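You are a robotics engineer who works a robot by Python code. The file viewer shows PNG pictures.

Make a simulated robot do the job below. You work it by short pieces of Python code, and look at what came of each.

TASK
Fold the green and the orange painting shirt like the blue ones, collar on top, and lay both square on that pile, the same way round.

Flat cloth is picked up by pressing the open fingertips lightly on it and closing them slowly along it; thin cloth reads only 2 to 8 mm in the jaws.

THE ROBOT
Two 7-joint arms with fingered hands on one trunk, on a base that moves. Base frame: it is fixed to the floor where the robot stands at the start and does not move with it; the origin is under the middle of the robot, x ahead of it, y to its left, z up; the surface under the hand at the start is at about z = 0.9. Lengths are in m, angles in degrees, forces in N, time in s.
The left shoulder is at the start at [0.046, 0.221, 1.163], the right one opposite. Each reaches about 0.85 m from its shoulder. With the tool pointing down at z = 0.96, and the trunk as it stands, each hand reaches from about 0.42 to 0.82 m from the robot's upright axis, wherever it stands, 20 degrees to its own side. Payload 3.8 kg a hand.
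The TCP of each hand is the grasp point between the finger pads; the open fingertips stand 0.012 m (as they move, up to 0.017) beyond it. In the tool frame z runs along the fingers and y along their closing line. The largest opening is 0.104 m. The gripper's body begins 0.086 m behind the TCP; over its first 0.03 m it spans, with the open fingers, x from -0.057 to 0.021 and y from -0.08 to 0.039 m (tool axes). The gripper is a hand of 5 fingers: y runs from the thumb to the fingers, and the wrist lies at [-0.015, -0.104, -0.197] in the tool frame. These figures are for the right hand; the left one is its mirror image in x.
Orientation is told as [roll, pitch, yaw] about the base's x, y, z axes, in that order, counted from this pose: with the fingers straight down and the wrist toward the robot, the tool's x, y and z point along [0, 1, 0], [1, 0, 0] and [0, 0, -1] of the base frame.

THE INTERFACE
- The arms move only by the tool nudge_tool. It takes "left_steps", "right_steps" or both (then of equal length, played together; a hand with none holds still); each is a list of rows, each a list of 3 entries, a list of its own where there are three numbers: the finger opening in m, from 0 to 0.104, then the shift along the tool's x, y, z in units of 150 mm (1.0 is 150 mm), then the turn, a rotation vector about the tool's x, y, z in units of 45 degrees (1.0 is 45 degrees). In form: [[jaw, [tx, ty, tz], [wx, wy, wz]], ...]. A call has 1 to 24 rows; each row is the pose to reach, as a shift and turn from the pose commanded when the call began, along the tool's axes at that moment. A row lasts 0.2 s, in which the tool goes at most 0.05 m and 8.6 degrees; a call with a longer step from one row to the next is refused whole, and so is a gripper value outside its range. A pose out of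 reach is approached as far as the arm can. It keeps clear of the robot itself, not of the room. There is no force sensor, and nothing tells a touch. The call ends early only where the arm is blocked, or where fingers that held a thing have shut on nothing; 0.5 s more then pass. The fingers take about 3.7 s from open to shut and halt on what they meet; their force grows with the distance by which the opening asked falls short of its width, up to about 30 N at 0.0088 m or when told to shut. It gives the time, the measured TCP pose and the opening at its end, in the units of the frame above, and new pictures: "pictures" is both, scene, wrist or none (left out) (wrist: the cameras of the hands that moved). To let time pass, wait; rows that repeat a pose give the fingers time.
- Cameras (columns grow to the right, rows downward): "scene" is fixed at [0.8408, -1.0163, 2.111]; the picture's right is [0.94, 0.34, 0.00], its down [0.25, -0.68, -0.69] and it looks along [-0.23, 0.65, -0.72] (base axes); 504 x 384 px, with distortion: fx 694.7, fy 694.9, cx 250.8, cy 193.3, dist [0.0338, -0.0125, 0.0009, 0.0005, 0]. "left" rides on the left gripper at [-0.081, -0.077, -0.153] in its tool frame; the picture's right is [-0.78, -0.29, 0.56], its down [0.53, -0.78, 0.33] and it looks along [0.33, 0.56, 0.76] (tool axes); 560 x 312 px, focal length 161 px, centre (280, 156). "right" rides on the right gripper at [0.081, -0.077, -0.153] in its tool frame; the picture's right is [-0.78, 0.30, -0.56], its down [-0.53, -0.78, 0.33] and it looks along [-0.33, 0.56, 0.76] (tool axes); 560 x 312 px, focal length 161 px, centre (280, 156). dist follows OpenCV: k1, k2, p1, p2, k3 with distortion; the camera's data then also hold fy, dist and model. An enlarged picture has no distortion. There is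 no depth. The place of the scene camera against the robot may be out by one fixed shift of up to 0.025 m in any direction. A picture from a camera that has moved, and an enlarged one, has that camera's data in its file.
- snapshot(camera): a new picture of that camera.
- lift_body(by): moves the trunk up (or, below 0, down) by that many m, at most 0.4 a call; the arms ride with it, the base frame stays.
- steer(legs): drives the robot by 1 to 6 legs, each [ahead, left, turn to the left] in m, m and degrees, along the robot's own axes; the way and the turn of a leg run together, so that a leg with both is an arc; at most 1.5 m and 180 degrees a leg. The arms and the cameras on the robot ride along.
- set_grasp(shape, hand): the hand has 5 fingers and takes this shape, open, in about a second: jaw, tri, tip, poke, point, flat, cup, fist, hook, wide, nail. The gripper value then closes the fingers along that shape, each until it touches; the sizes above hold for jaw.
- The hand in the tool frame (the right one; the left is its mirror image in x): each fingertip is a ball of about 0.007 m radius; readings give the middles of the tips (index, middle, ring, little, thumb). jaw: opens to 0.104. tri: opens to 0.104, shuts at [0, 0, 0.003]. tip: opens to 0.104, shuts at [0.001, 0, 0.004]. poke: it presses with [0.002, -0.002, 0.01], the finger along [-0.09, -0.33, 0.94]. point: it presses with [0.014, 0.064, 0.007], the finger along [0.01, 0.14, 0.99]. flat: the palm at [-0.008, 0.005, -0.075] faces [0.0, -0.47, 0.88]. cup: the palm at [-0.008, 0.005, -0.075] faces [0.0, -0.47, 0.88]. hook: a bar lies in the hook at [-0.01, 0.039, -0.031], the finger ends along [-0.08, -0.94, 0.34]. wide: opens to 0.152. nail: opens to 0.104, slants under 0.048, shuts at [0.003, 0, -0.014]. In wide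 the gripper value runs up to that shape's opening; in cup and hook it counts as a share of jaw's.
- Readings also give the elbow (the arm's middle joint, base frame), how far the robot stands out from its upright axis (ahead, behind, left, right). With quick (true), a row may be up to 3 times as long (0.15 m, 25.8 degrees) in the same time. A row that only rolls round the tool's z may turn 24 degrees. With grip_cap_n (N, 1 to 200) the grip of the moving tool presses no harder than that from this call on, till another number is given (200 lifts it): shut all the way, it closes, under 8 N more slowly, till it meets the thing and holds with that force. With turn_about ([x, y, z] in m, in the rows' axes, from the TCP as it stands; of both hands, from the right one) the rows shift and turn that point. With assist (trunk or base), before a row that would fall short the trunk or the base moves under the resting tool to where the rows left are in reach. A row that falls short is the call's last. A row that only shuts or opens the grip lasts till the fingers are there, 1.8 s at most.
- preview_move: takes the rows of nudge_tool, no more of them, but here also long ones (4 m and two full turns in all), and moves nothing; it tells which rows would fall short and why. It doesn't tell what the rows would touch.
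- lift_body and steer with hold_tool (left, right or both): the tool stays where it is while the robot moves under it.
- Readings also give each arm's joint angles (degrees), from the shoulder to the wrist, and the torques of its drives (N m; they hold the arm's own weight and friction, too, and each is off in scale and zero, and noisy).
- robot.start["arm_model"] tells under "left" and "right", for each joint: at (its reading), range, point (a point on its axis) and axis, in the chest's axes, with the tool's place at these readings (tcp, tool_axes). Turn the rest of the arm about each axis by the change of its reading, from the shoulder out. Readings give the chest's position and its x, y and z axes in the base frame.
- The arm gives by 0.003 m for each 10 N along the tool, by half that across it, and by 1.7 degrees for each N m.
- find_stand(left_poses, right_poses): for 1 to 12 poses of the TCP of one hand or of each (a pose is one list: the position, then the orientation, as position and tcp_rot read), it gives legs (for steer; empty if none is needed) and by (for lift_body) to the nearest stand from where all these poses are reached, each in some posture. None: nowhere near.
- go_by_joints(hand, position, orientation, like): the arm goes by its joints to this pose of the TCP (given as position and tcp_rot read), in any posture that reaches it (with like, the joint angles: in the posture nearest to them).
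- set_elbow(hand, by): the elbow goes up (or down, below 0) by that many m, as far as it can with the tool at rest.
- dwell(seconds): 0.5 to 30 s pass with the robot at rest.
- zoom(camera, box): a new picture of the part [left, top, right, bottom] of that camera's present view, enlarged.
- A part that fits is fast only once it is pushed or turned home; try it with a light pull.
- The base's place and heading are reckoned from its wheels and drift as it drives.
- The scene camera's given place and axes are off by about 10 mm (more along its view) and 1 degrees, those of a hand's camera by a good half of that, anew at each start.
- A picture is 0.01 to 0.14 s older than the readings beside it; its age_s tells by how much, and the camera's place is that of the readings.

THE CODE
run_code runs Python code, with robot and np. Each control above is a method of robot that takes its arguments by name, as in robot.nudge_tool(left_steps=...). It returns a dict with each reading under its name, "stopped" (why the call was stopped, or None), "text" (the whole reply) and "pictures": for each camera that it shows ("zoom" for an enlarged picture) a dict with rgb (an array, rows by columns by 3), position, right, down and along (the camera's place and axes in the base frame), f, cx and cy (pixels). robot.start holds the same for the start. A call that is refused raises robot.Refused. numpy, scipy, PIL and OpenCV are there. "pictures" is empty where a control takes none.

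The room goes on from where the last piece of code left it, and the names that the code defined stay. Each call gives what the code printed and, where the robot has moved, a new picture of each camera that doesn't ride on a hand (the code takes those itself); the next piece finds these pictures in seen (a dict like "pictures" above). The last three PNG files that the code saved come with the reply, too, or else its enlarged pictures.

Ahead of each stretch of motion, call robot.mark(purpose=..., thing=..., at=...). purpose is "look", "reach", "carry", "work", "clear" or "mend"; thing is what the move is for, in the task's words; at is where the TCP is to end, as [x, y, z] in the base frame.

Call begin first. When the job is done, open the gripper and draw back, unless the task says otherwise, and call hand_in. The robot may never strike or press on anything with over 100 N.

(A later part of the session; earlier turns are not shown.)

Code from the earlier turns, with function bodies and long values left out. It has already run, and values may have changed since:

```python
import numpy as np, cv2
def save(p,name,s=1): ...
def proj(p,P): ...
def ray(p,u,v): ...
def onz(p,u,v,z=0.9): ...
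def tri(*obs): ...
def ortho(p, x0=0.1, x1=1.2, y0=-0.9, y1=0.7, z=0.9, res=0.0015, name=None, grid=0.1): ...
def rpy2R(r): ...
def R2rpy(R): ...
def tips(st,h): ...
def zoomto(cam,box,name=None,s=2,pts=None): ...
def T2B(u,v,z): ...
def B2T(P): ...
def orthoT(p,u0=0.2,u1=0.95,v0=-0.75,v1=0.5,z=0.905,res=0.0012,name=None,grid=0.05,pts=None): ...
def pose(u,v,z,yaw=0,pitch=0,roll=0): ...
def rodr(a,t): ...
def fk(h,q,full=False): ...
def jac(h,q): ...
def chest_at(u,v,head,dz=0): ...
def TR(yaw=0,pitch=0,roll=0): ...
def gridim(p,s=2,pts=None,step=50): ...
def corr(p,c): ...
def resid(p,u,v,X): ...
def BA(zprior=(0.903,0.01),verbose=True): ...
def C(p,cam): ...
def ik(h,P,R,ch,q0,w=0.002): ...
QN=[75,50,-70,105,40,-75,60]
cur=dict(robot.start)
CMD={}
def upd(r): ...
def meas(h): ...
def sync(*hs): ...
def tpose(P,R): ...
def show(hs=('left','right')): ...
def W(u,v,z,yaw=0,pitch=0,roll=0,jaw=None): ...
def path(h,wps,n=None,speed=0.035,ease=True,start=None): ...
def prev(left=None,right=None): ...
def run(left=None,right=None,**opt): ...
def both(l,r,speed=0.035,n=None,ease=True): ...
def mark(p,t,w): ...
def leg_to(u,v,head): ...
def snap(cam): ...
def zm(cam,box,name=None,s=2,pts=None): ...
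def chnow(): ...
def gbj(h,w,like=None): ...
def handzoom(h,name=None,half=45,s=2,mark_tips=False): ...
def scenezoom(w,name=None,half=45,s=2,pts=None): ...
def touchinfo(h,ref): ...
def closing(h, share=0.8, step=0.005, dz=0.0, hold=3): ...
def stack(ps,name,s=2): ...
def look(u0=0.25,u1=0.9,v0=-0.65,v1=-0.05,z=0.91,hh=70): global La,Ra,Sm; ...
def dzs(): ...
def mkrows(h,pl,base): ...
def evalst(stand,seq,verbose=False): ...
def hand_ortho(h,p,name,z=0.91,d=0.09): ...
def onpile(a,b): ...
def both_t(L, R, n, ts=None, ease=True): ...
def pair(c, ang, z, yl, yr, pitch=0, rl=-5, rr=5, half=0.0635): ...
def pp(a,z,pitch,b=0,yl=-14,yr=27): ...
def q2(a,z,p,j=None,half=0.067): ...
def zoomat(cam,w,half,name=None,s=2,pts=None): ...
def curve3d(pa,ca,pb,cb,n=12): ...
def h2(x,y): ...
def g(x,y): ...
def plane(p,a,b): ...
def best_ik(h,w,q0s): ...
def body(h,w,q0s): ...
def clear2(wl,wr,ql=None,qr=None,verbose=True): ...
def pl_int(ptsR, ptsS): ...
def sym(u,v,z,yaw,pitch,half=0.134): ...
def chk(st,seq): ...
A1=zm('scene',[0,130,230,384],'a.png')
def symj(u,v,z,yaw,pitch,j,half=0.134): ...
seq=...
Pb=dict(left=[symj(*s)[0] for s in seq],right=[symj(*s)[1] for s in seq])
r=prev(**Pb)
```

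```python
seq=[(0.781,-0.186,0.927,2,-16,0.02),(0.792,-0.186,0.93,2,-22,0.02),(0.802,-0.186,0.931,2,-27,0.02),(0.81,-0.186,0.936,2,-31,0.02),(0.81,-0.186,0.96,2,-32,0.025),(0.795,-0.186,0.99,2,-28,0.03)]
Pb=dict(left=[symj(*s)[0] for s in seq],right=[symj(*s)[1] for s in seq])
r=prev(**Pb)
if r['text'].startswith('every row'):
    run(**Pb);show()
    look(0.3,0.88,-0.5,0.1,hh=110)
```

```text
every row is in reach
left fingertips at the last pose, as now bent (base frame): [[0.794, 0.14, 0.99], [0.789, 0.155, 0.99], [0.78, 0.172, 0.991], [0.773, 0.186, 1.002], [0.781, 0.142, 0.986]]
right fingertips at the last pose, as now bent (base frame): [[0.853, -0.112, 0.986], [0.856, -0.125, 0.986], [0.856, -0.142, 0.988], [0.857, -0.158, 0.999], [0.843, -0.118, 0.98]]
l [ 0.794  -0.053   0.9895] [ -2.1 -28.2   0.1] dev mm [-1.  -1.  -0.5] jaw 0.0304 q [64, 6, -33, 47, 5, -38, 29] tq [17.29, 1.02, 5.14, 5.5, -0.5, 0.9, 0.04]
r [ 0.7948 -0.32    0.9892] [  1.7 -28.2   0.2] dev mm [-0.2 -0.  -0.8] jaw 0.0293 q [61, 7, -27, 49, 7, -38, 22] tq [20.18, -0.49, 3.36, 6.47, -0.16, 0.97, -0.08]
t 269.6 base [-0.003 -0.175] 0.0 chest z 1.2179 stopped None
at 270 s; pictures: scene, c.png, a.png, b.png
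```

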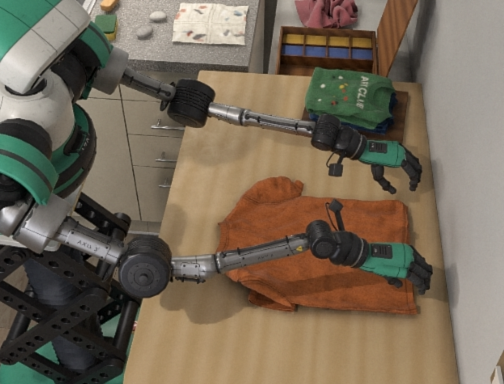

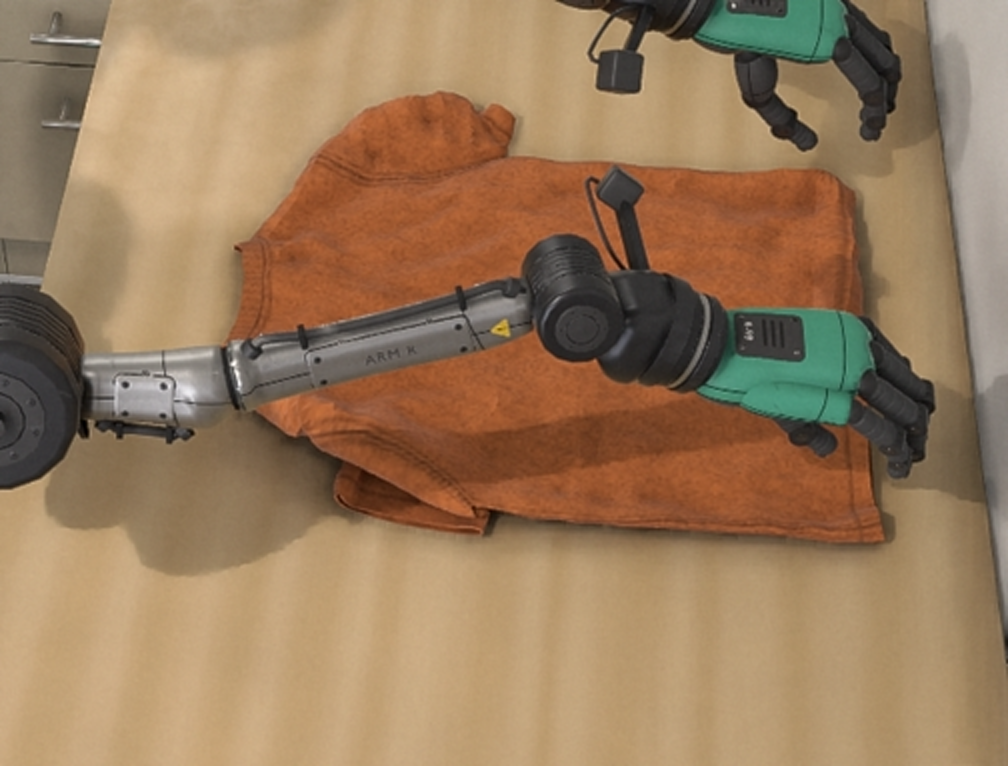

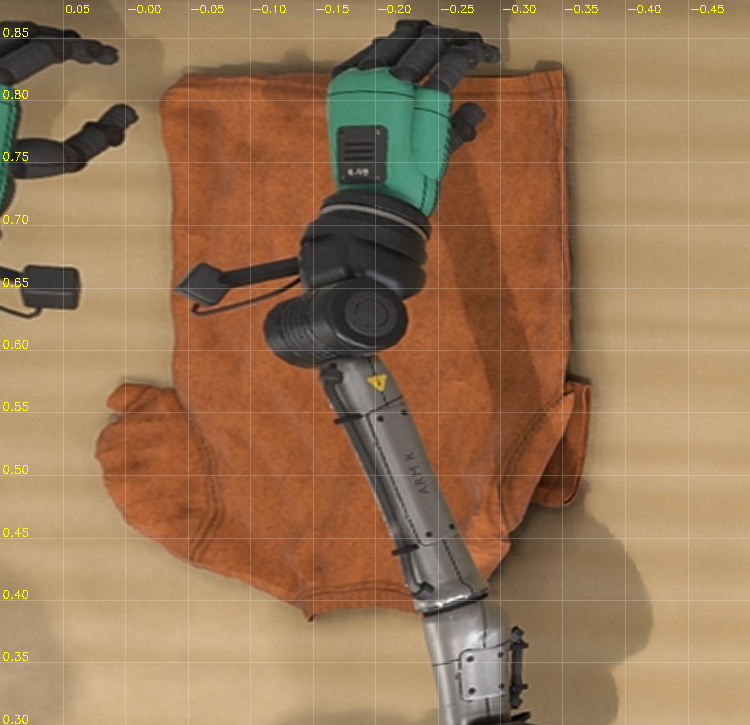

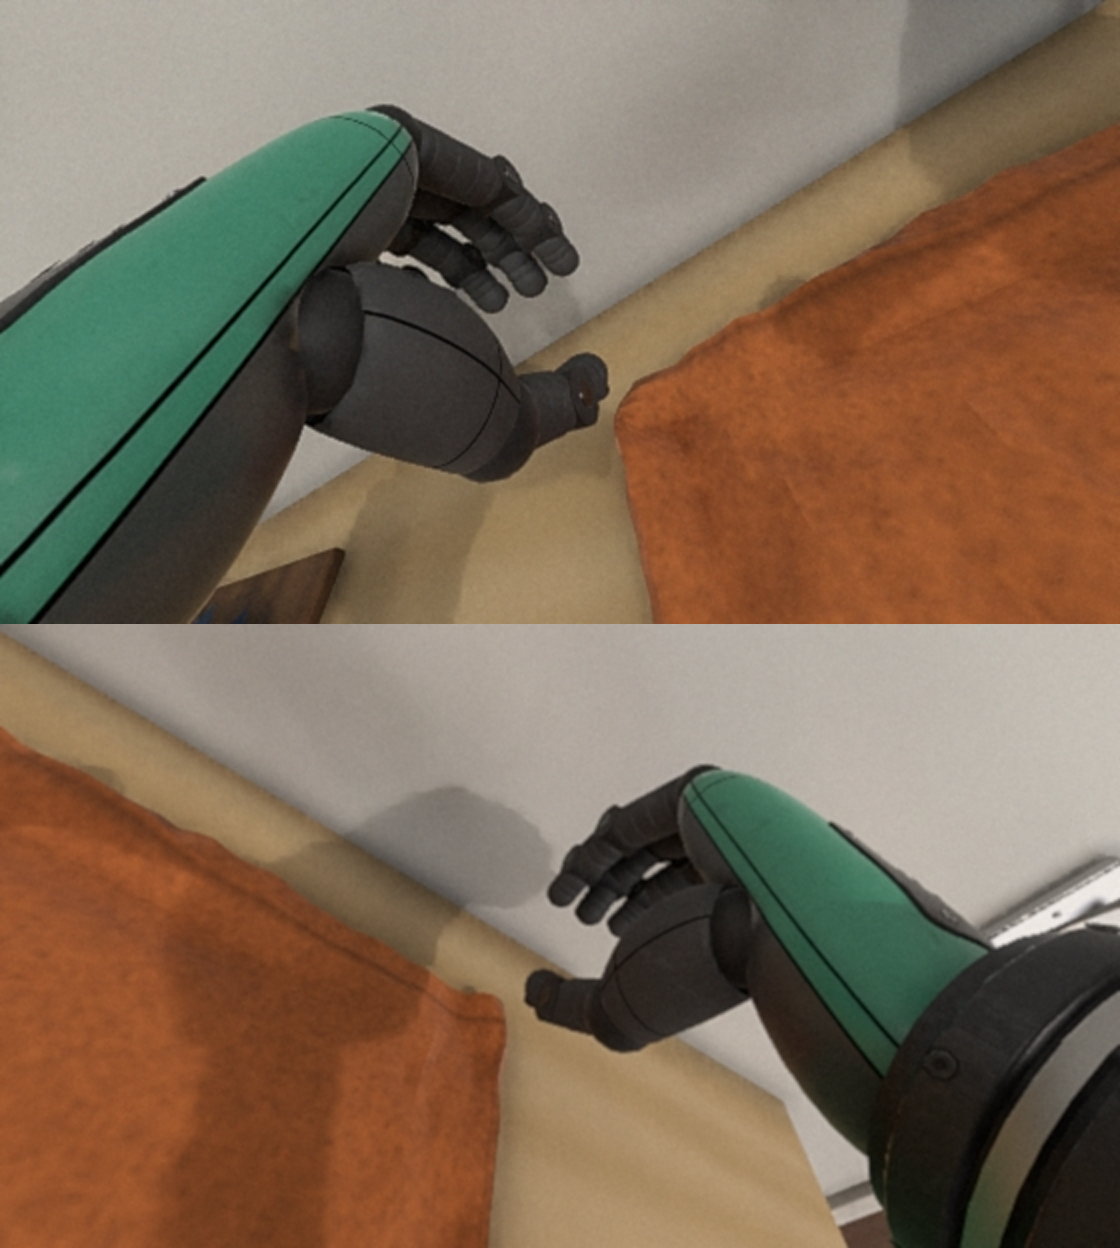

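```python
vc=-0.194
seqR={'left':[(0.782,-0.342,0.913,-72,0,8),(0.782,-0.285,0.965,-78,-12,14),(0.782,-0.228,0.93,-84,-25,20)],
      'right':[(0.497,-0.355,0.915,85,0,0),(0.49,-0.435,0.93,85,0,0),(0.49,-0.285,1.04,88,5,0),(0.49,-0.135,0.935,90,15,0)]}
for st in [(0.035,-0.19,-28,0.05),(0.035,-0.22,-28,0.05),(0.035,-0.22,-32,0.05),(0.035,-0.22,-28,0.0),(0.035,-0.25,-28,0.02),(0.03,-0.22,-35,0.05)]:
    print(st,evalst(st,seqR))
st=(0.035,-0.22,-30,0.05);print(evalst(st,seqR,True))
ch=chest_at(*st)
for a,b in [(0,0),(0,1),(1,2),(2,3)]: clear2(seqR['left'][a],seqR['right'][b],ql=QN,qr=QN)
```

```text
(0.035, -0.19, -28, 0.05) [('left', np.float64(0.0), 29), ('right', np.float64(0.003), 2)]
(0.035, -0.22, -28, 0.05) [('left', np.float64(0.0), 39), ('right', np.float64(0.027), 2)]
(0.035, -0.22, -32, 0.05) [('left', np.float64(0.0), 48), ('right', np.float64(0.051), 2)]
(0.035, -0.22, -28, 0.0) [('left', np.float64(0.0), 43), ('right', np.float64(0.025), 2)]
(0.035, -0.25, -28, 0.02) [('left', np.float64(0.0), 47), ('right', np.float64(0.05), 2)]
(0.03, -0.22, -35, 0.05) [('left', np.float64(0.0), 51), ('right', np.float64(0.073), 2)]
  l (0.782, -0.342, 0.913, -72, 0, 8) err 0.000 0.0 mar 43 j4 [73, 31, -55, 45, 77, -56, -42] elb [0.46, -0.06, 1.12]
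  l (0.782, -0.285, 0.965, -78, -12, 14) err 0.000 0.0 mar 59 j6 [58, 44, -35, 67, 80, -56, -51] elb [0.44, 0.02, 1.09]
  l (0.782, -0.228, 0.93, -84, -25, 20) err 0.000 0.0 mar 58 j6 [37, 39, -5, 68, 88, -57, -79] elb [0.4, 0.04, 1.03]
  r (0.497, -0.355, 0.915, 85, 0, 0) err 0.000 0.0 mar 30 j2 [76, 8, -75, 68, 98, -74, -63] elb [0.2, -0.58, 1.11]
  r (0.49, -0.435, 0.93, 85, 0, 0) err 0.000 0.0 mar 36 j6 [78, 16, -73, 67, 103, -78, -70] elb [0.18, -0.62, 1.12]
  r (0.49, -0.285, 1.04, 88, 5, 0) err 0.000 0.0 mar 22 j2 [93, 0, -79, 70, 107, -78, -50] elb [0.23, -0.55, 1.2]
  r (0.49, -0.135, 0.935, 90, 15, 0) err 0.023 3.2 mar 2 j2 [87, -21, -90, 60, 94, -68, -41] elb [0.25, -0.45, 1.17]
[('left', np.float64(0.0), 43), ('right', np.float64(0.039), 2)]
(0.782, -0.342, 0.913, -72, 0, 8) (0.497, -0.355, 0.915, 85, 0, 0) clear 0.094 L e0.000 m43 j4 [ 0.46 -0.06  1.12] R e0.000 m30 j2 [ 0.2  -0.58  1.11] [76, 8, -75, 68, 98, -74, -63]
(0.782, -0.342, 0.913, -72, 0, 8) (0.49, -0.435, 0.93, 85, 0, 0) clear 0.136 L e0.000 m43 j4 [ 0.46 -0.06  1.12] R e0.000 m36 j6 [ 0.18 -0.62  1.12] [77, 16, -73, 67, 102, -79, -70]
(0.782, -0.285, 0.965, -78, -12, 14) (0.49, -0.285, 1.04, 88, 5, 0) clear 0.089 L e0.000 m65 j4 [0.45 0.04 1.12] R e0.000 m22 j2 [ 0.23 -0.55  1.2 ] [93, 0, -79, 70, 106, -78, -50]
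(0.782, -0.228, 0.93, -84, -25, 20) (0.49, -0.135, 0.935, 90, 15, 0) clear 0.061 L e0.000 m65 j4 [0.43 0.09 1.14] R e0.039 m2 j2 [ 0.25 -0.45  1.17] [87, -21, -90, 60, 94, -68, -41]
at 270 s; pictures: none, as the robot has not moved
```

```python
def stand_now():
    x,y,hd=cur['robot x, y, heading'];b=B2T([x,y,0]);return (b[0],b[1],hd-14.2)
def before(w,to,fr=None):
    # pose to take now, so that it becomes w once the base has driven to the stand `to`
    fr=fr or stand_now();a=np.radians(fr[2]-to[2]);d=np.array(w[:2])-to[:2]
    p=np.array(fr[:2])+np.array([[np.cos(a),-np.sin(a)],[np.sin(a),np.cos(a)]])@d
    return W(float(p[0]),float(p[1]),w[2],w[3]+fr[2]-to[2],w[4],w[5],w[6])
to=(0.035,-0.19,-26)
print(evalst((*to,0.05),{'left':seqR['left'],'right':[(0.497,-0.355,0.915,85,0,0),(0.49,-0.435,0.93,85,0,0),(0.49,-0.285,1.04,84,0,0),(0.49,-0.135,0.935,80,3,0)]}))
Lp=before(W(0.775,-0.335,0.98,-72,-3,8,0.036),to);Rp=before(W(0.495,-0.375,0.99,85,0,0,0.034),to)
print(np.round(Lp,3),np.round(Rp,3))
Pb=both([Lp],[Rp],n=19)
r=prev(**Pb)
ch=chest_at(*stand_now(),0.05)
for i in (6,12,18): clear2([round(float(a),3) for a in Pb['left'][i]],[round(float(a),3) for a in Pb['right'][i]],ql=QN,qr=QN)
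```

```text
[('left', np.float64(0.0), 19), ('right', np.float64(0.0), 15)]
[ 7.26e-01  2.00e-02  9.80e-01 -4.60e+01 -3.00e+00  8.00e+00  3.60e-02] [ 4.91e-01 -1.39e-01  9.90e-01  1.11e+02  0.00e+00  0.00e+00  3.40e-02]
every row is in reach
left fingertips at the last pose, as now bent (base frame): [[0.714, 0.18, 0.975], [0.723, 0.194, 0.977], [0.731, 0.208, 0.984], [0.738, 0.218, 0.998], [0.679, 0.209, 0.974]]
right fingertips at the last pose, as now bent (base frame): [[0.493, 0.0, 0.984], [0.507, 0.01, 0.984], [0.52, 0.02, 0.988], [0.532, 0.03, 1.0], [0.524, -0.033, 0.985]]
[0.772, -0.028, 0.987, -16.863, -19.555, 2.702] [0.692, -0.259, 0.99, 38.821, -18.541, 0.0] clear 0.143 L e0.000 m46 j2 [0.31 0.14 1.13] R e0.000 m52 j2 [ 0.28 -0.52  1.1 ] [69, 30, -55, 72, 69, -45, -10]
[0.745, -0.0, 0.983, -33.857, -9.9, 5.792] [0.575, -0.189, 0.99, 80.917, -7.728, 0.0] clear 0.108 L e0.000 m46 j4 [0.31 0.14 1.14] R e0.000 m46 j6 [ 0.3  -0.5   1.12] [74, 26, -59, 73, 94, -68, -45]
[0.726, 0.02, 0.98, -46.0, -3.0, 8.0] [0.491, -0.139, 0.99, 111.0, 0.0, 0.0] clear 0.099 L e0.000 m41 j4 [0.31 0.14 1.15] R e0.000 m35 j6 [ 0.32 -0.47  1.15] [82, 20, -72, 76, 105, -79, -60]
at 270 s; pictures: scene
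```

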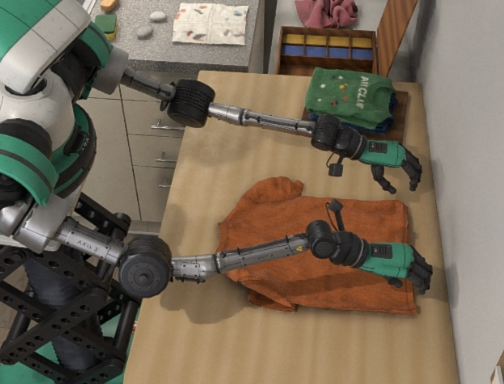

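```python
mark('reach','orange shirt',(0.497,-0.355,0.915))
run(**Pb)
r=upd(robot.steer(legs=[leg_to(*to)]));sync();show()
La=handzoom('left',None,65);Ra=handzoom('right',None,75);stack([La,Ra],'b.png')
A1=zoomat('scene',(0.5,-0.33,0.92),36,'a.png')
hand_ortho('left',La,'c.png');
```

```text
l [ 0.7728 -0.3326  0.9786] [-72.3  -3.2   8.3] dev mm [0. 0. 0.] jaw 0.0357 q [74, 15, -32, 37, 57, -65, -46] tq [17.33, 2.42, 5.69, 5.25, 0.32, 0.66, 0.03]
r [ 0.4937 -0.3722  0.9882] [84.8  0.  -0.1] dev mm [0. 0. 0.] jaw 0.0334 q [66, 12, -49, 73, 85, -93, -61] tq [17.21, -1.18, 6.54, 3.98, 0.56, 0.19, -0.01]
t 276.3 base [ 0.041 -0.185] -25.9 chest z 1.2172 stopped None
at 276 s; pictures: scene, b.png, a.png, c.png
```

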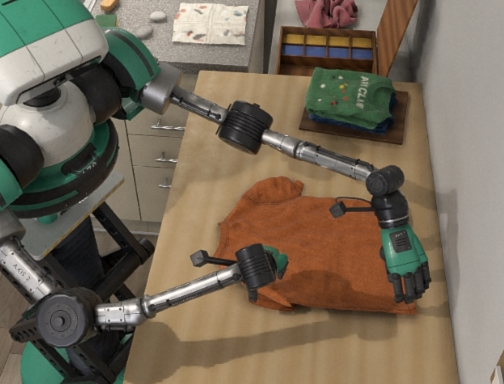

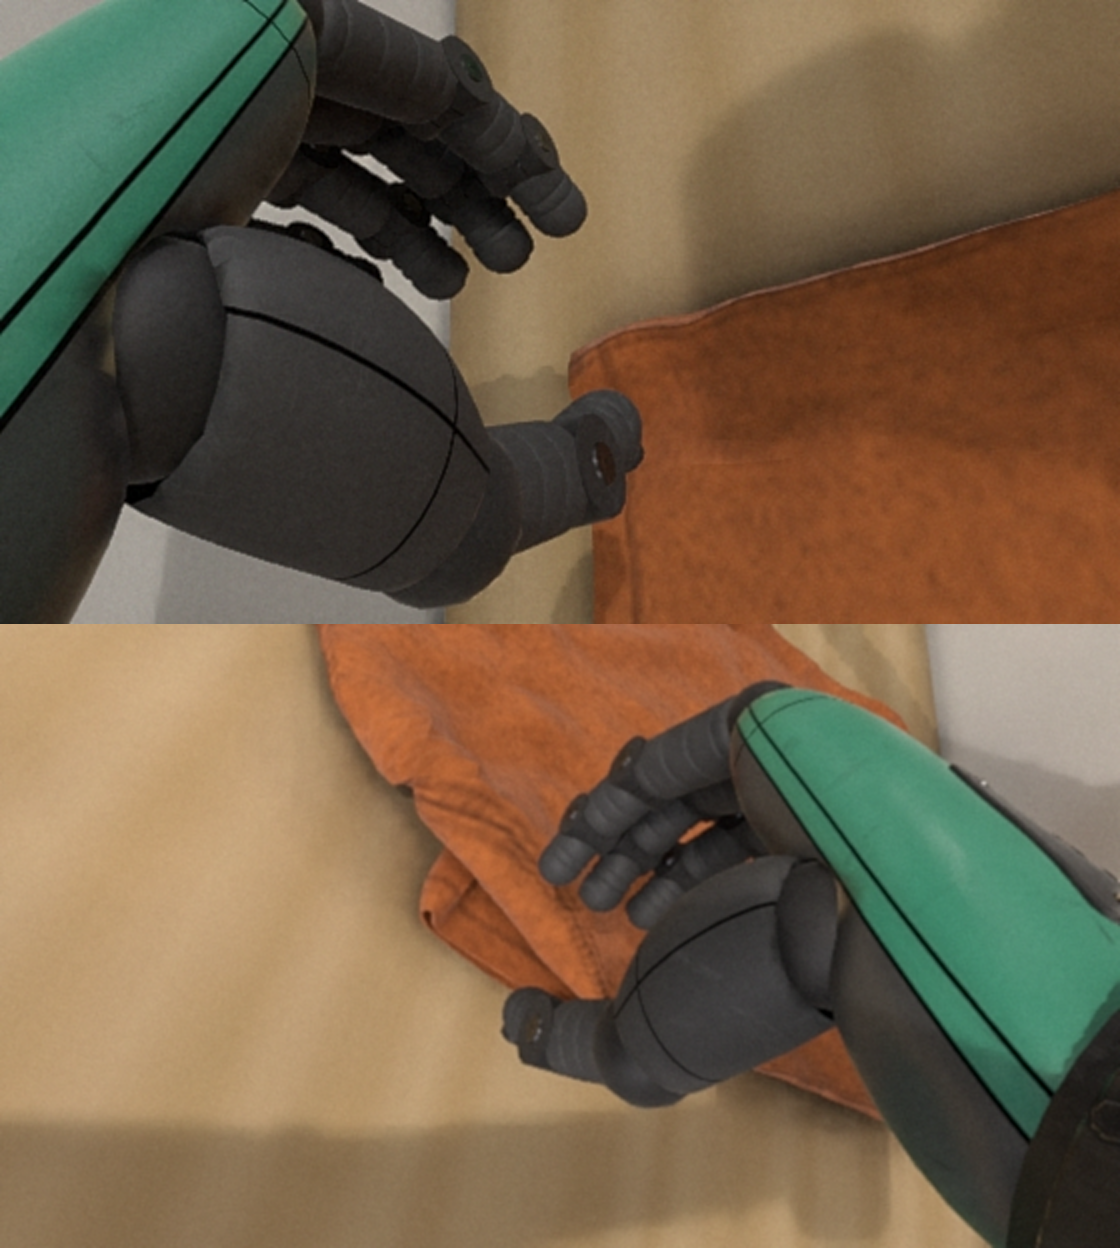

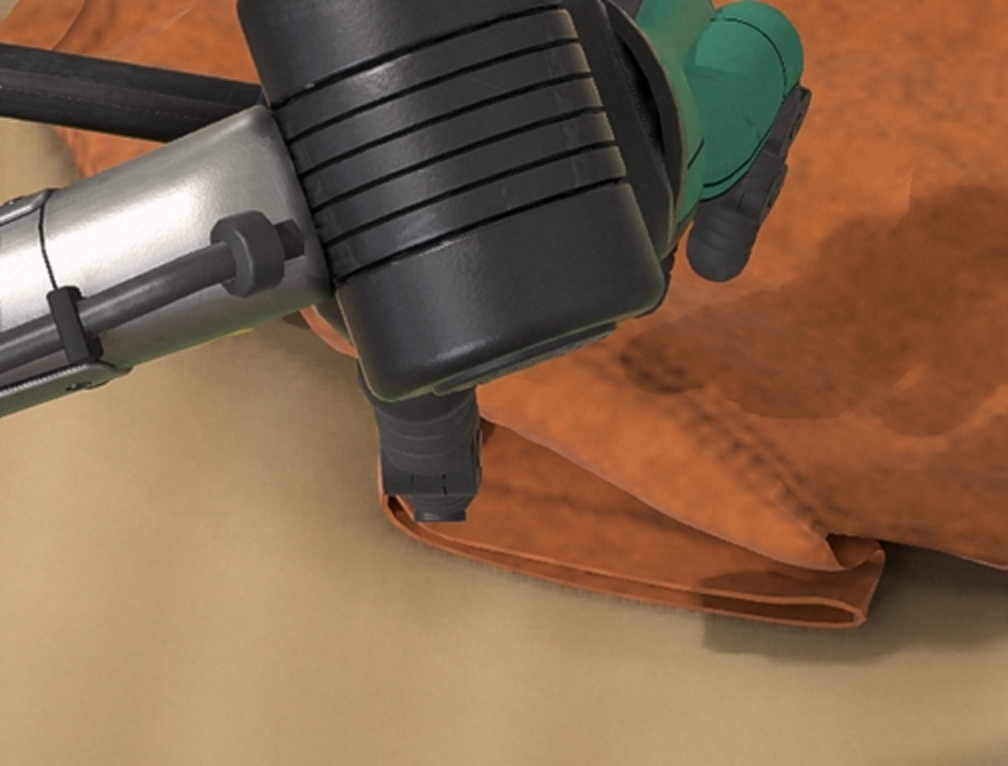

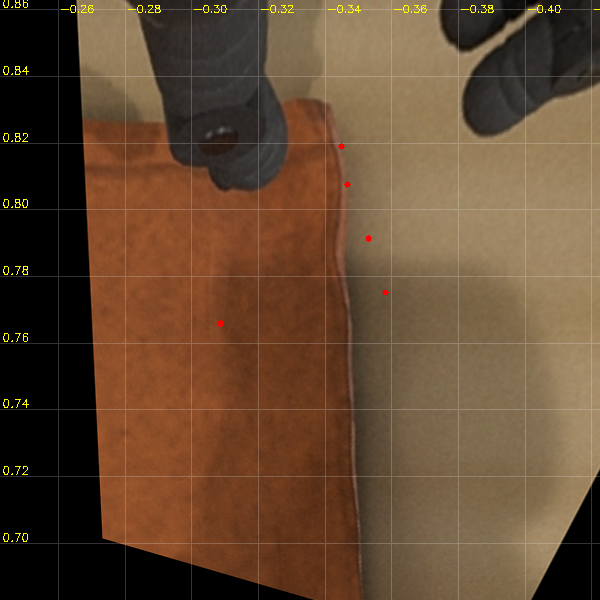

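```python
Rz=zoomat('right',(0.5,-0.345,0.912),38,'a.png')
orthoT(Rz,u0=0.42,u1=0.6,v0=-0.43,v1=-0.25,z=0.912,res=0.0003,name='b.png',grid=0.02,pts=B2T(tips(cur,'right')))
X,e=tri((A1,*h2(388,498)),(Ra,*g(428,915)));print(B2T(X).round(3),e)
for z in (0.908,0.915,0.925):
    print(z,B2T(onz(Ra,*g(428,915),z)).round(3),B2T(onz(A1,*h2(388,498),z)).round(3))
for o in curve3d(A1,[(485,420),(600,472),(720,530),(810,568)],Ra,[(445,850-624),(490,895-624),(540,955-624),(575,992-624)],5): print(o)
```

```text
[ 0.478 -0.352  0.912] [0.0007, 0.0007]
0.908 [ 0.48  -0.35   0.908] [ 0.478 -0.35   0.908]
0.915 [ 0.478 -0.353  0.915] [ 0.478 -0.355  0.915]
0.925 [ 0.474 -0.357  0.925] [ 0.479 -0.362  0.925]
(array([485., 420.]), array([445., 226.]), array([ 0.492, -0.297,  0.863]), 0.0002)
(array([566., 457.]), array([450., 231.]), array([ 0.508, -0.278,  0.825]), 0.0)
(array([647., 495.]), array([456., 237.]), array([ 0.525, -0.261,  0.791]), 0.0)
(array([728., 533.]), array([460., 241.]), array([ 0.542, -0.241,  0.751]), 0.0)
(array([810., 568.]), array([475., 256.]), array([ 0.561, -0.241,  0.74 ]), 0.0)
at 276 s; pictures: a.png, b.png
```

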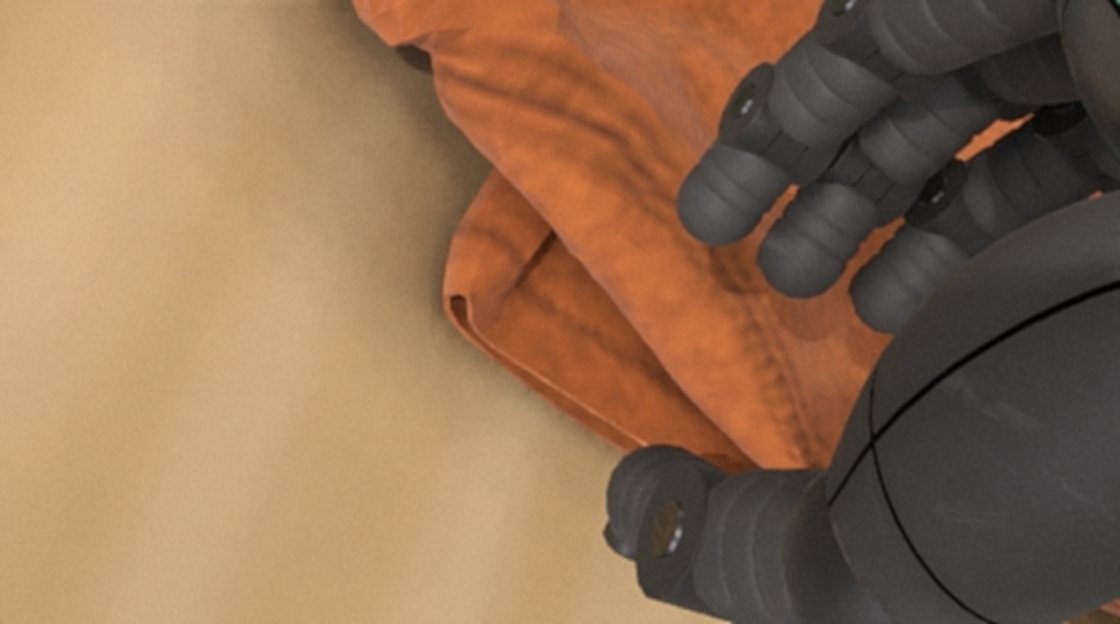

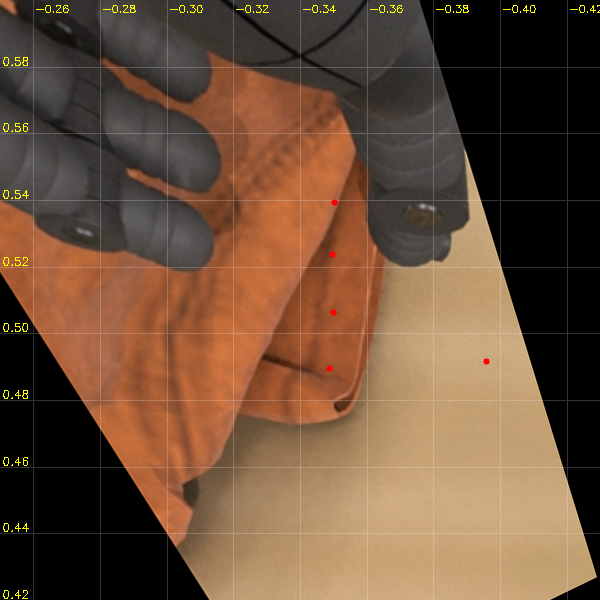

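```python
Lw=[W(0.779,-0.336,0.95,-74,-3,8),W(0.781,-0.336,0.93,-75,-2,8),W(0.782,-0.336,0.922,-75,-2,8),W(0.782,-0.336,0.913,-75,-2,8)]
Rw=[W(0.487,-0.378,0.945,72,0,0),W(0.488,-0.374,0.927,66,0,0),W(0.495,-0.355,0.924,66,0,0),W(0.495,-0.355,0.914,66,0,0)]
Pb=both_t(Lw,Rw,9)
r=prev(**Pb)
if r['text'].startswith('every row'):
    run(**Pb);show()
    La=handzoom('left',None,45);Ra=handzoom('right',None,45);stack([La,Ra],'b.png')
    A1=zoomat('scene',(0.5,-0.33,0.92),30,'a.png')
```

```text
left hand would fall short: row 6, 7, 8, 9 (row 6: the arm is stretched; short by 0.004 m and 0.0 degrees; the last pose is in reach with the trunk moved by -0.15 m; with assist the robot looks for a place from which the rows are in reach)
left fingertips at the last pose, as now bent (base frame): [[0.848, -0.159, 0.909], [0.863, -0.151, 0.911], [0.877, -0.142, 0.918], [0.889, -0.137, 0.932], [0.829, -0.112, 0.909]]
right fingertips at the last pose, as now bent (base frame): [[0.565, -0.2, 0.91], [0.582, -0.203, 0.91], [0.599, -0.204, 0.914], [0.614, -0.205, 0.926], [0.563, -0.247, 0.911]]
at 276 s; pictures: scene
```

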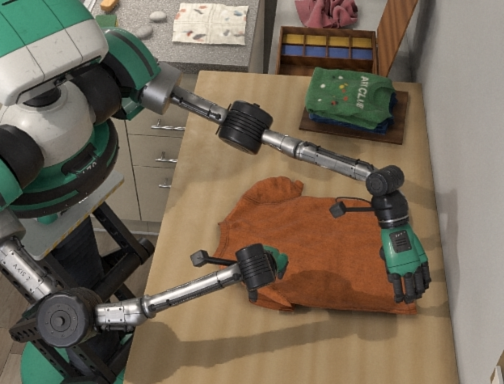

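```python
r=upd(robot.lift_body(by=-0.035));sync();show()
Lw=[W(0.777,-0.335,0.94,-72,-3,9),W(0.779,-0.336,0.93,-72,-2,10),W(0.78,-0.336,0.922,-72,-2,10),W(0.78,-0.336,0.913,-72,-2,10)]
Rw=[W(0.488,-0.377,0.94,74,0,0),W(0.488,-0.374,0.927,66,0,0),W(0.495,-0.355,0.924,66,0,0),W(0.495,-0.355,0.914,66,0,0)]
Pb=both_t(Lw,Rw,8)
r=prev(**Pb)
if r['text'].startswith('every row'):
    run(**Pb);show()
    La=handzoom('left',None,45);Ra=handzoom('right',None,45);stack([La,Ra],'b.png')
    A1=zoomat('scene',(0.5,-0.33,0.92),30,'a.png')
```

```text
l [ 0.7725 -0.3332  0.9448] [-72.3  -3.3   8.4] dev mm [0. 0. 0.] jaw 0.0357 q [70, 12, -20, 44, 46, -70, -46] tq [17.29, 1.77, 4.57, 5.37, 0.32, 0.68, 0.0]
r [ 0.4935 -0.3729  0.954 ] [84.8  0.  -0.2] dev mm [0. 0. 0.] jaw 0.0334 q [62, 8, -40, 76, 76, -99, -60] tq [16.38, -1.65, 5.31, 4.72, 0.52, 0.37, -0.05]
t 277.4 base [ 0.041 -0.185] -25.9 chest z 1.1818 stopped None
every row is in reach
left fingertips at the last pose, as now bent (base frame): [[0.848, -0.158, 0.907], [0.862, -0.149, 0.91], [0.875, -0.14, 0.917], [0.887, -0.135, 0.932], [0.826, -0.113, 0.908]]
right fingertips at the last pose, as now bent (base frame): [[0.565, -0.199, 0.909], [0.582, -0.202, 0.909], [0.599, -0.203, 0.913], [0.614, -0.205, 0.925], [0.563, -0.247, 0.91]]
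l [ 0.7789 -0.3369  0.9185] [-72.   -1.8  10.1] dev mm [-1.1 -0.9  5.5] jaw 0.0365 q [72, 10, -21, 37, 44, -65, -48] tq [11.48, 2.51, 3.2, 2.44, -0.22, 0.08, 0.06]
r [ 0.494  -0.3547  0.9156] [66.1 -0.1 -0.1] dev mm [-1.   0.3  1.6] jaw 0.0338 q [55, 13, -44, 86, 69, -86, -42] tq [12.99, -0.64, 4.92, 4.19, 0.24, 0.02, -0.03]
t 279.5 base [ 0.041 -0.185] -25.9 chest z 1.183 stopped None
at 279 s; pictures: scene, b.png, a.png
```

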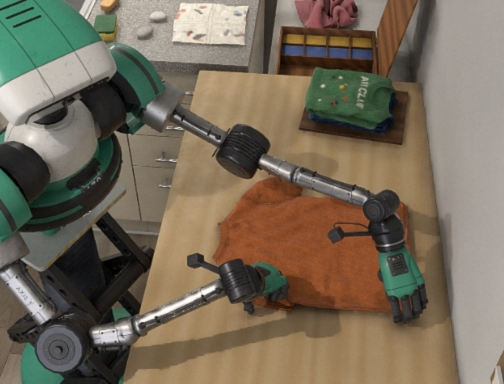

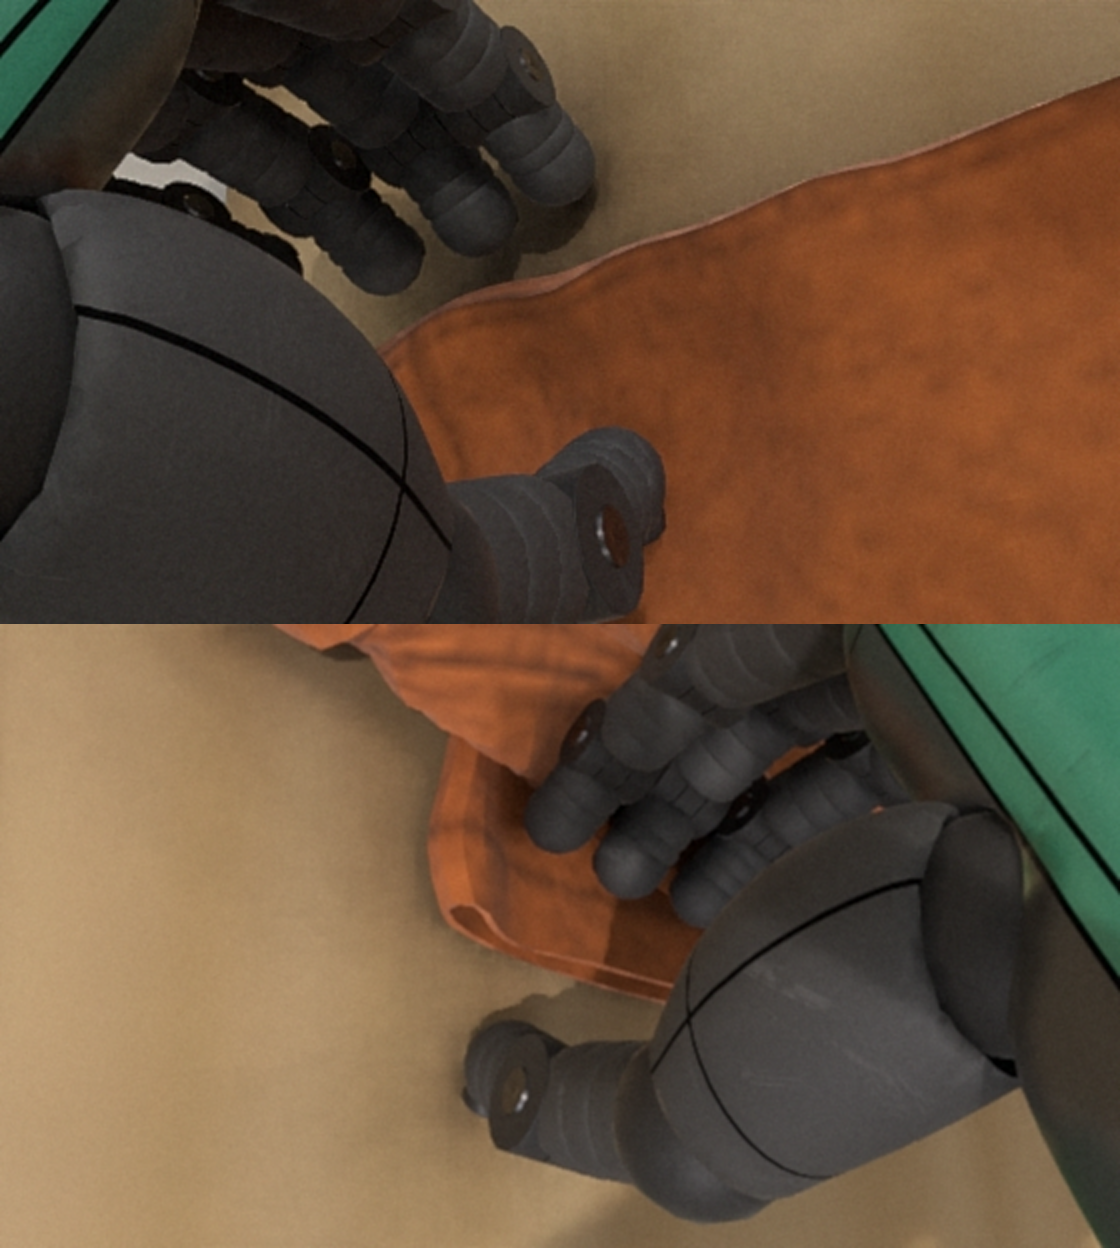

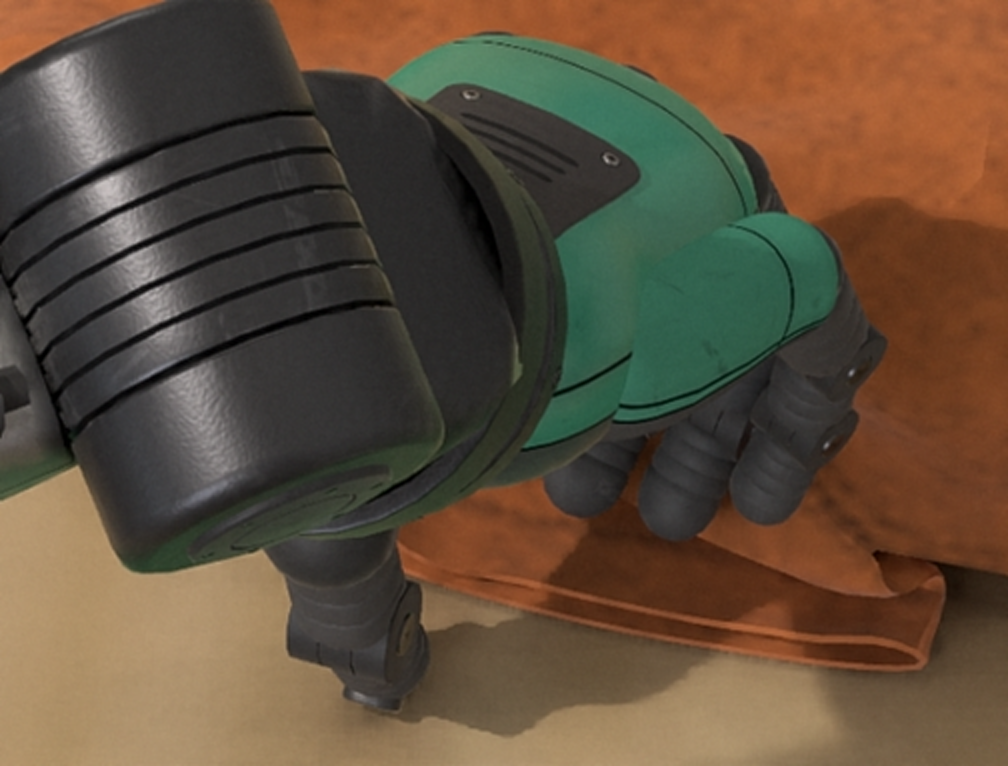

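```python
Lc=closing('left',-1.1,step=0.004);Rc=closing('right',-0.5,step=0.004,dz=-0.0015)
for i,w in enumerate(Rc): w[0]+=0.004*min(1,(i+1)/6)
run(left=Lc,right=Rc,grip_cap_n=13);show()
mark('work','orange shirt',(0.485,-0.415,0.935))
w=tpose(*CMD['left'])
Pb=both([W(w[0],w[1],0.9165,*w[3:6])],[W(0.492,-0.385,0.93,72,0,0),W(0.487,-0.41,0.935,78,0,0)],n=5)
run(**Pb);show()
La=handzoom('left',None,45);Ra=handzoom('right',None,75);stack([La,Ra],'b.png')
A1=zoomat('scene',(0.5,-0.35,0.92),45,'a.png')
```

```text
l [ 0.7748 -0.3218  0.9186] [-72.   -2.5  10. ] dev mm [ 0.3 -2.5  5.6] jaw 0.0057 q [67, 14, -20, 45, 45, -68, -47] tq [10.99, 4.22, 3.48, 1.91, -0.85, -0.65, -0.11]
r [ 0.5073 -0.3613  0.9143] [66.2 -0.2  0. ] dev mm [-0.7  0.6  1.8] jaw 0.0087 q [57, 11, -44, 81, 69, -86, -44] tq [13.81, -0.86, 4.88, 3.95, -0.03, 0.01, -0.08]
t 282.4 base [ 0.041 -0.185] -25.9 chest z 1.1823 stopped None
STOPPED stopped in row 5 (right hand): the held thing left the tool; the commanded pose is now the measured one
l [ 0.7748 -0.3206  0.9187] [-72.   -2.2   9.9] dev mm [0. 0. 0.] jaw 0.0046 q [67, 14, -20, 46, 45, -68, -46] tq [16.27, 2.67, 4.48, 5.35, 0.05, 0.39, 0.04]
r [ 0.4866 -0.4101  0.9343] [77.8  0.   0.3] dev mm [0. 0. 0.] jaw 0.0 q [60, 15, -41, 79, 78, -95, -57] tq [16.53, -1.14, 6.07, 5.46, 0.61, 0.25, 0.01]
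t 284.4 base [ 0.041 -0.185] -25.9 chest z 1.1822 stopped stopped in row 5 (right hand): the held thing left the tool; the commanded pose is now the measured one
at 284 s; pictures: scene, b.png, a.png
```

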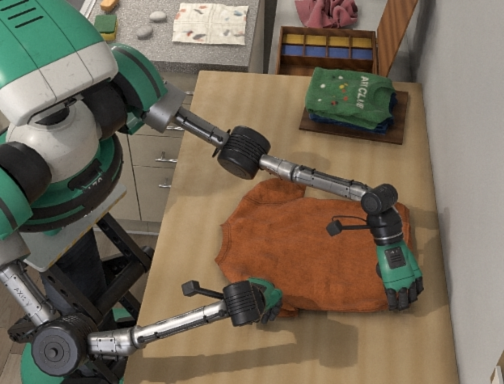

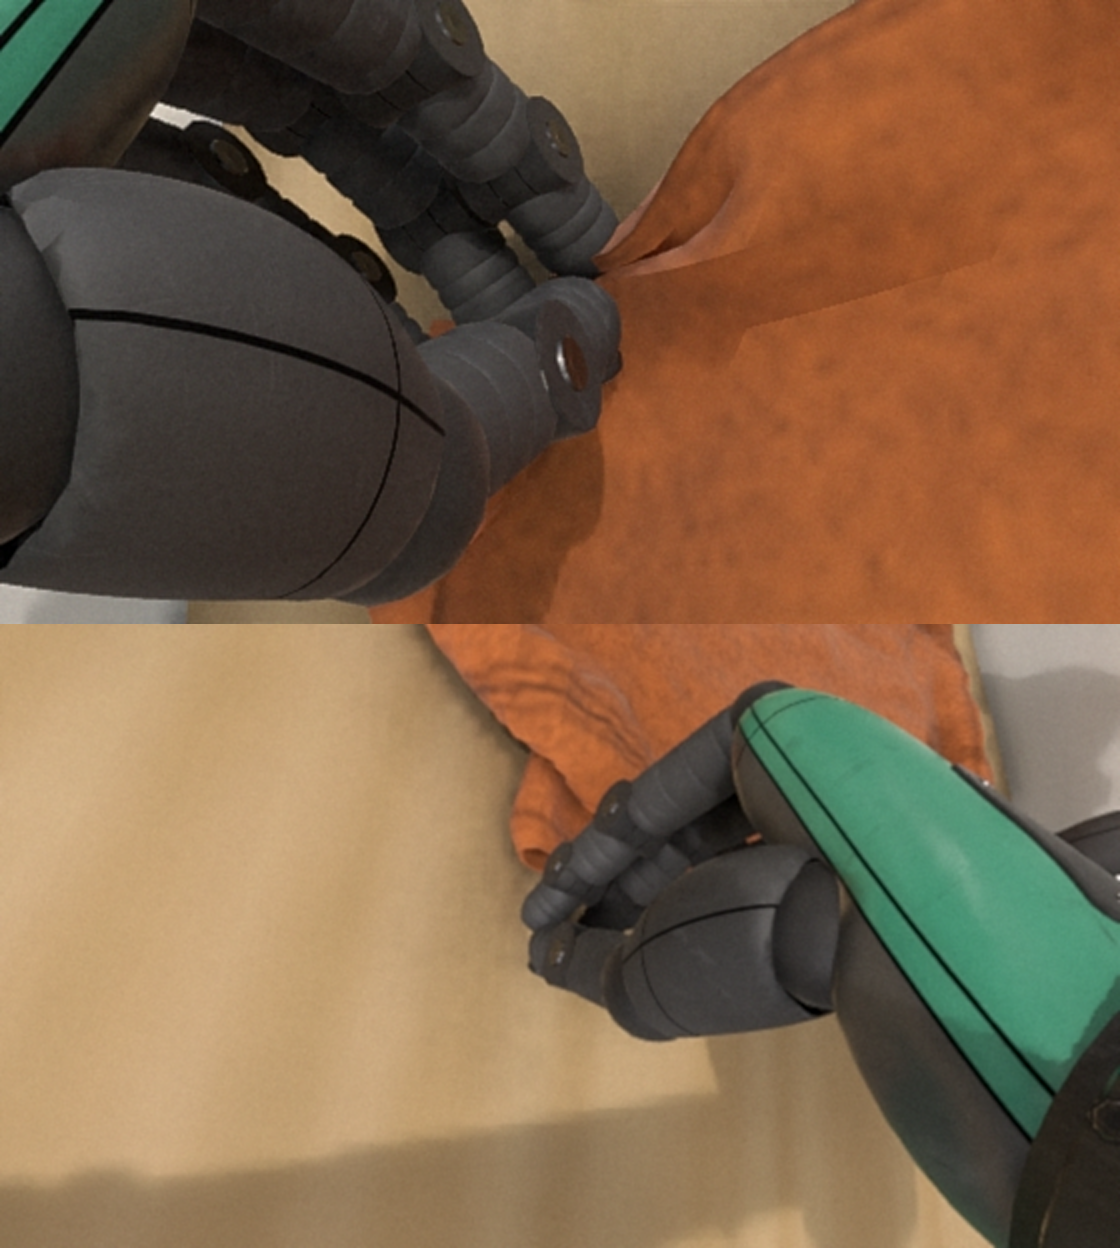

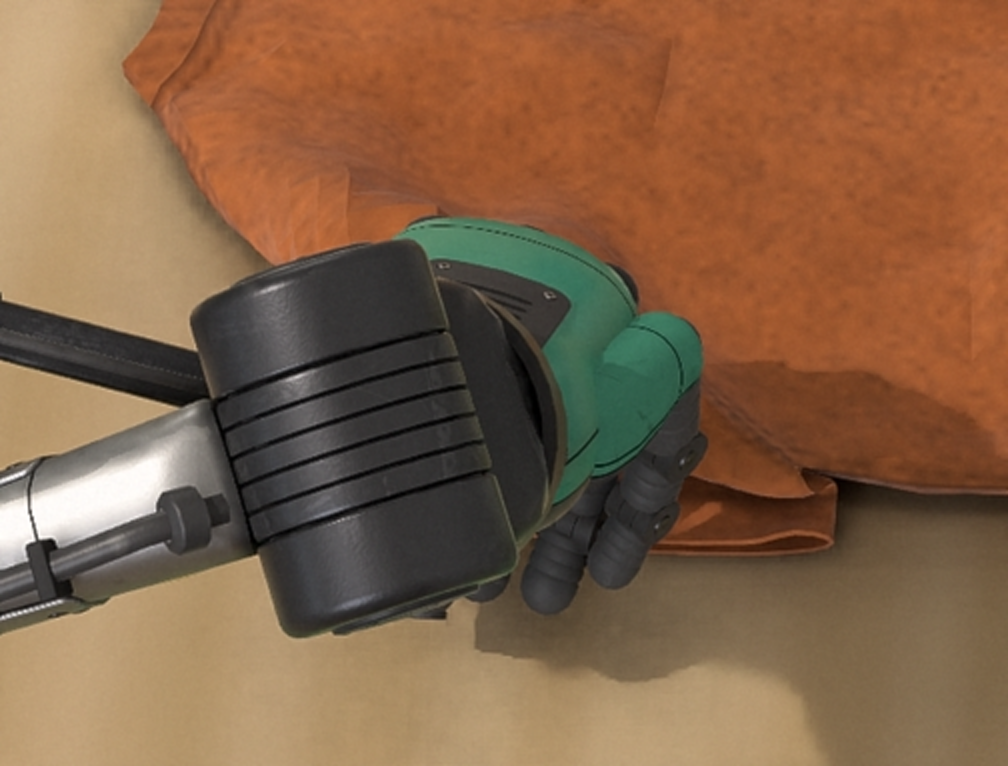

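```python
mark('mend','orange shirt',(0.5,-0.378,0.915))
CMD['left']=(T2B(w[0],w[1],0.9175),TR(*w[3:6]))
P=path('right',[W(0.49,-0.405,0.955,78,0,0,0.02),W(0.495,-0.39,0.958,80,0,0,0.036)],n=6)
run(right=P);show()
Ra=handzoom('right','b.png',55);hand_ortho('right',Ra,'c.png',z=0.912)
A1=zoomat('scene',(0.77,-0.32,0.92),22,'a.png')
```

```text
l [ 0.7747 -0.3205  0.9186] [-72.   -2.2   9.9] dev mm [ 0.2 -1.3  1.1] jaw 0.003 q [67, 14, -20, 46, 45, -68, -46] tq [16.38, 2.66, 4.73, 4.97, 0.1, 0.42, 0.04]
r [ 0.4947 -0.3905  0.9584] [80.1 -0.1 -0.1] dev mm [-0.3 -0.5  0.4] jaw 0.0346 q [63, 12, -41, 77, 78, -96, -56] tq [16.67, -1.09, 6.08, 5.1, 0.62, 0.3, 0.05]
t 286.0 base [ 0.041 -0.185] -25.9 chest z 1.1823 stopped None
at 286 s; pictures: scene, b.png, c.png, a.png
```

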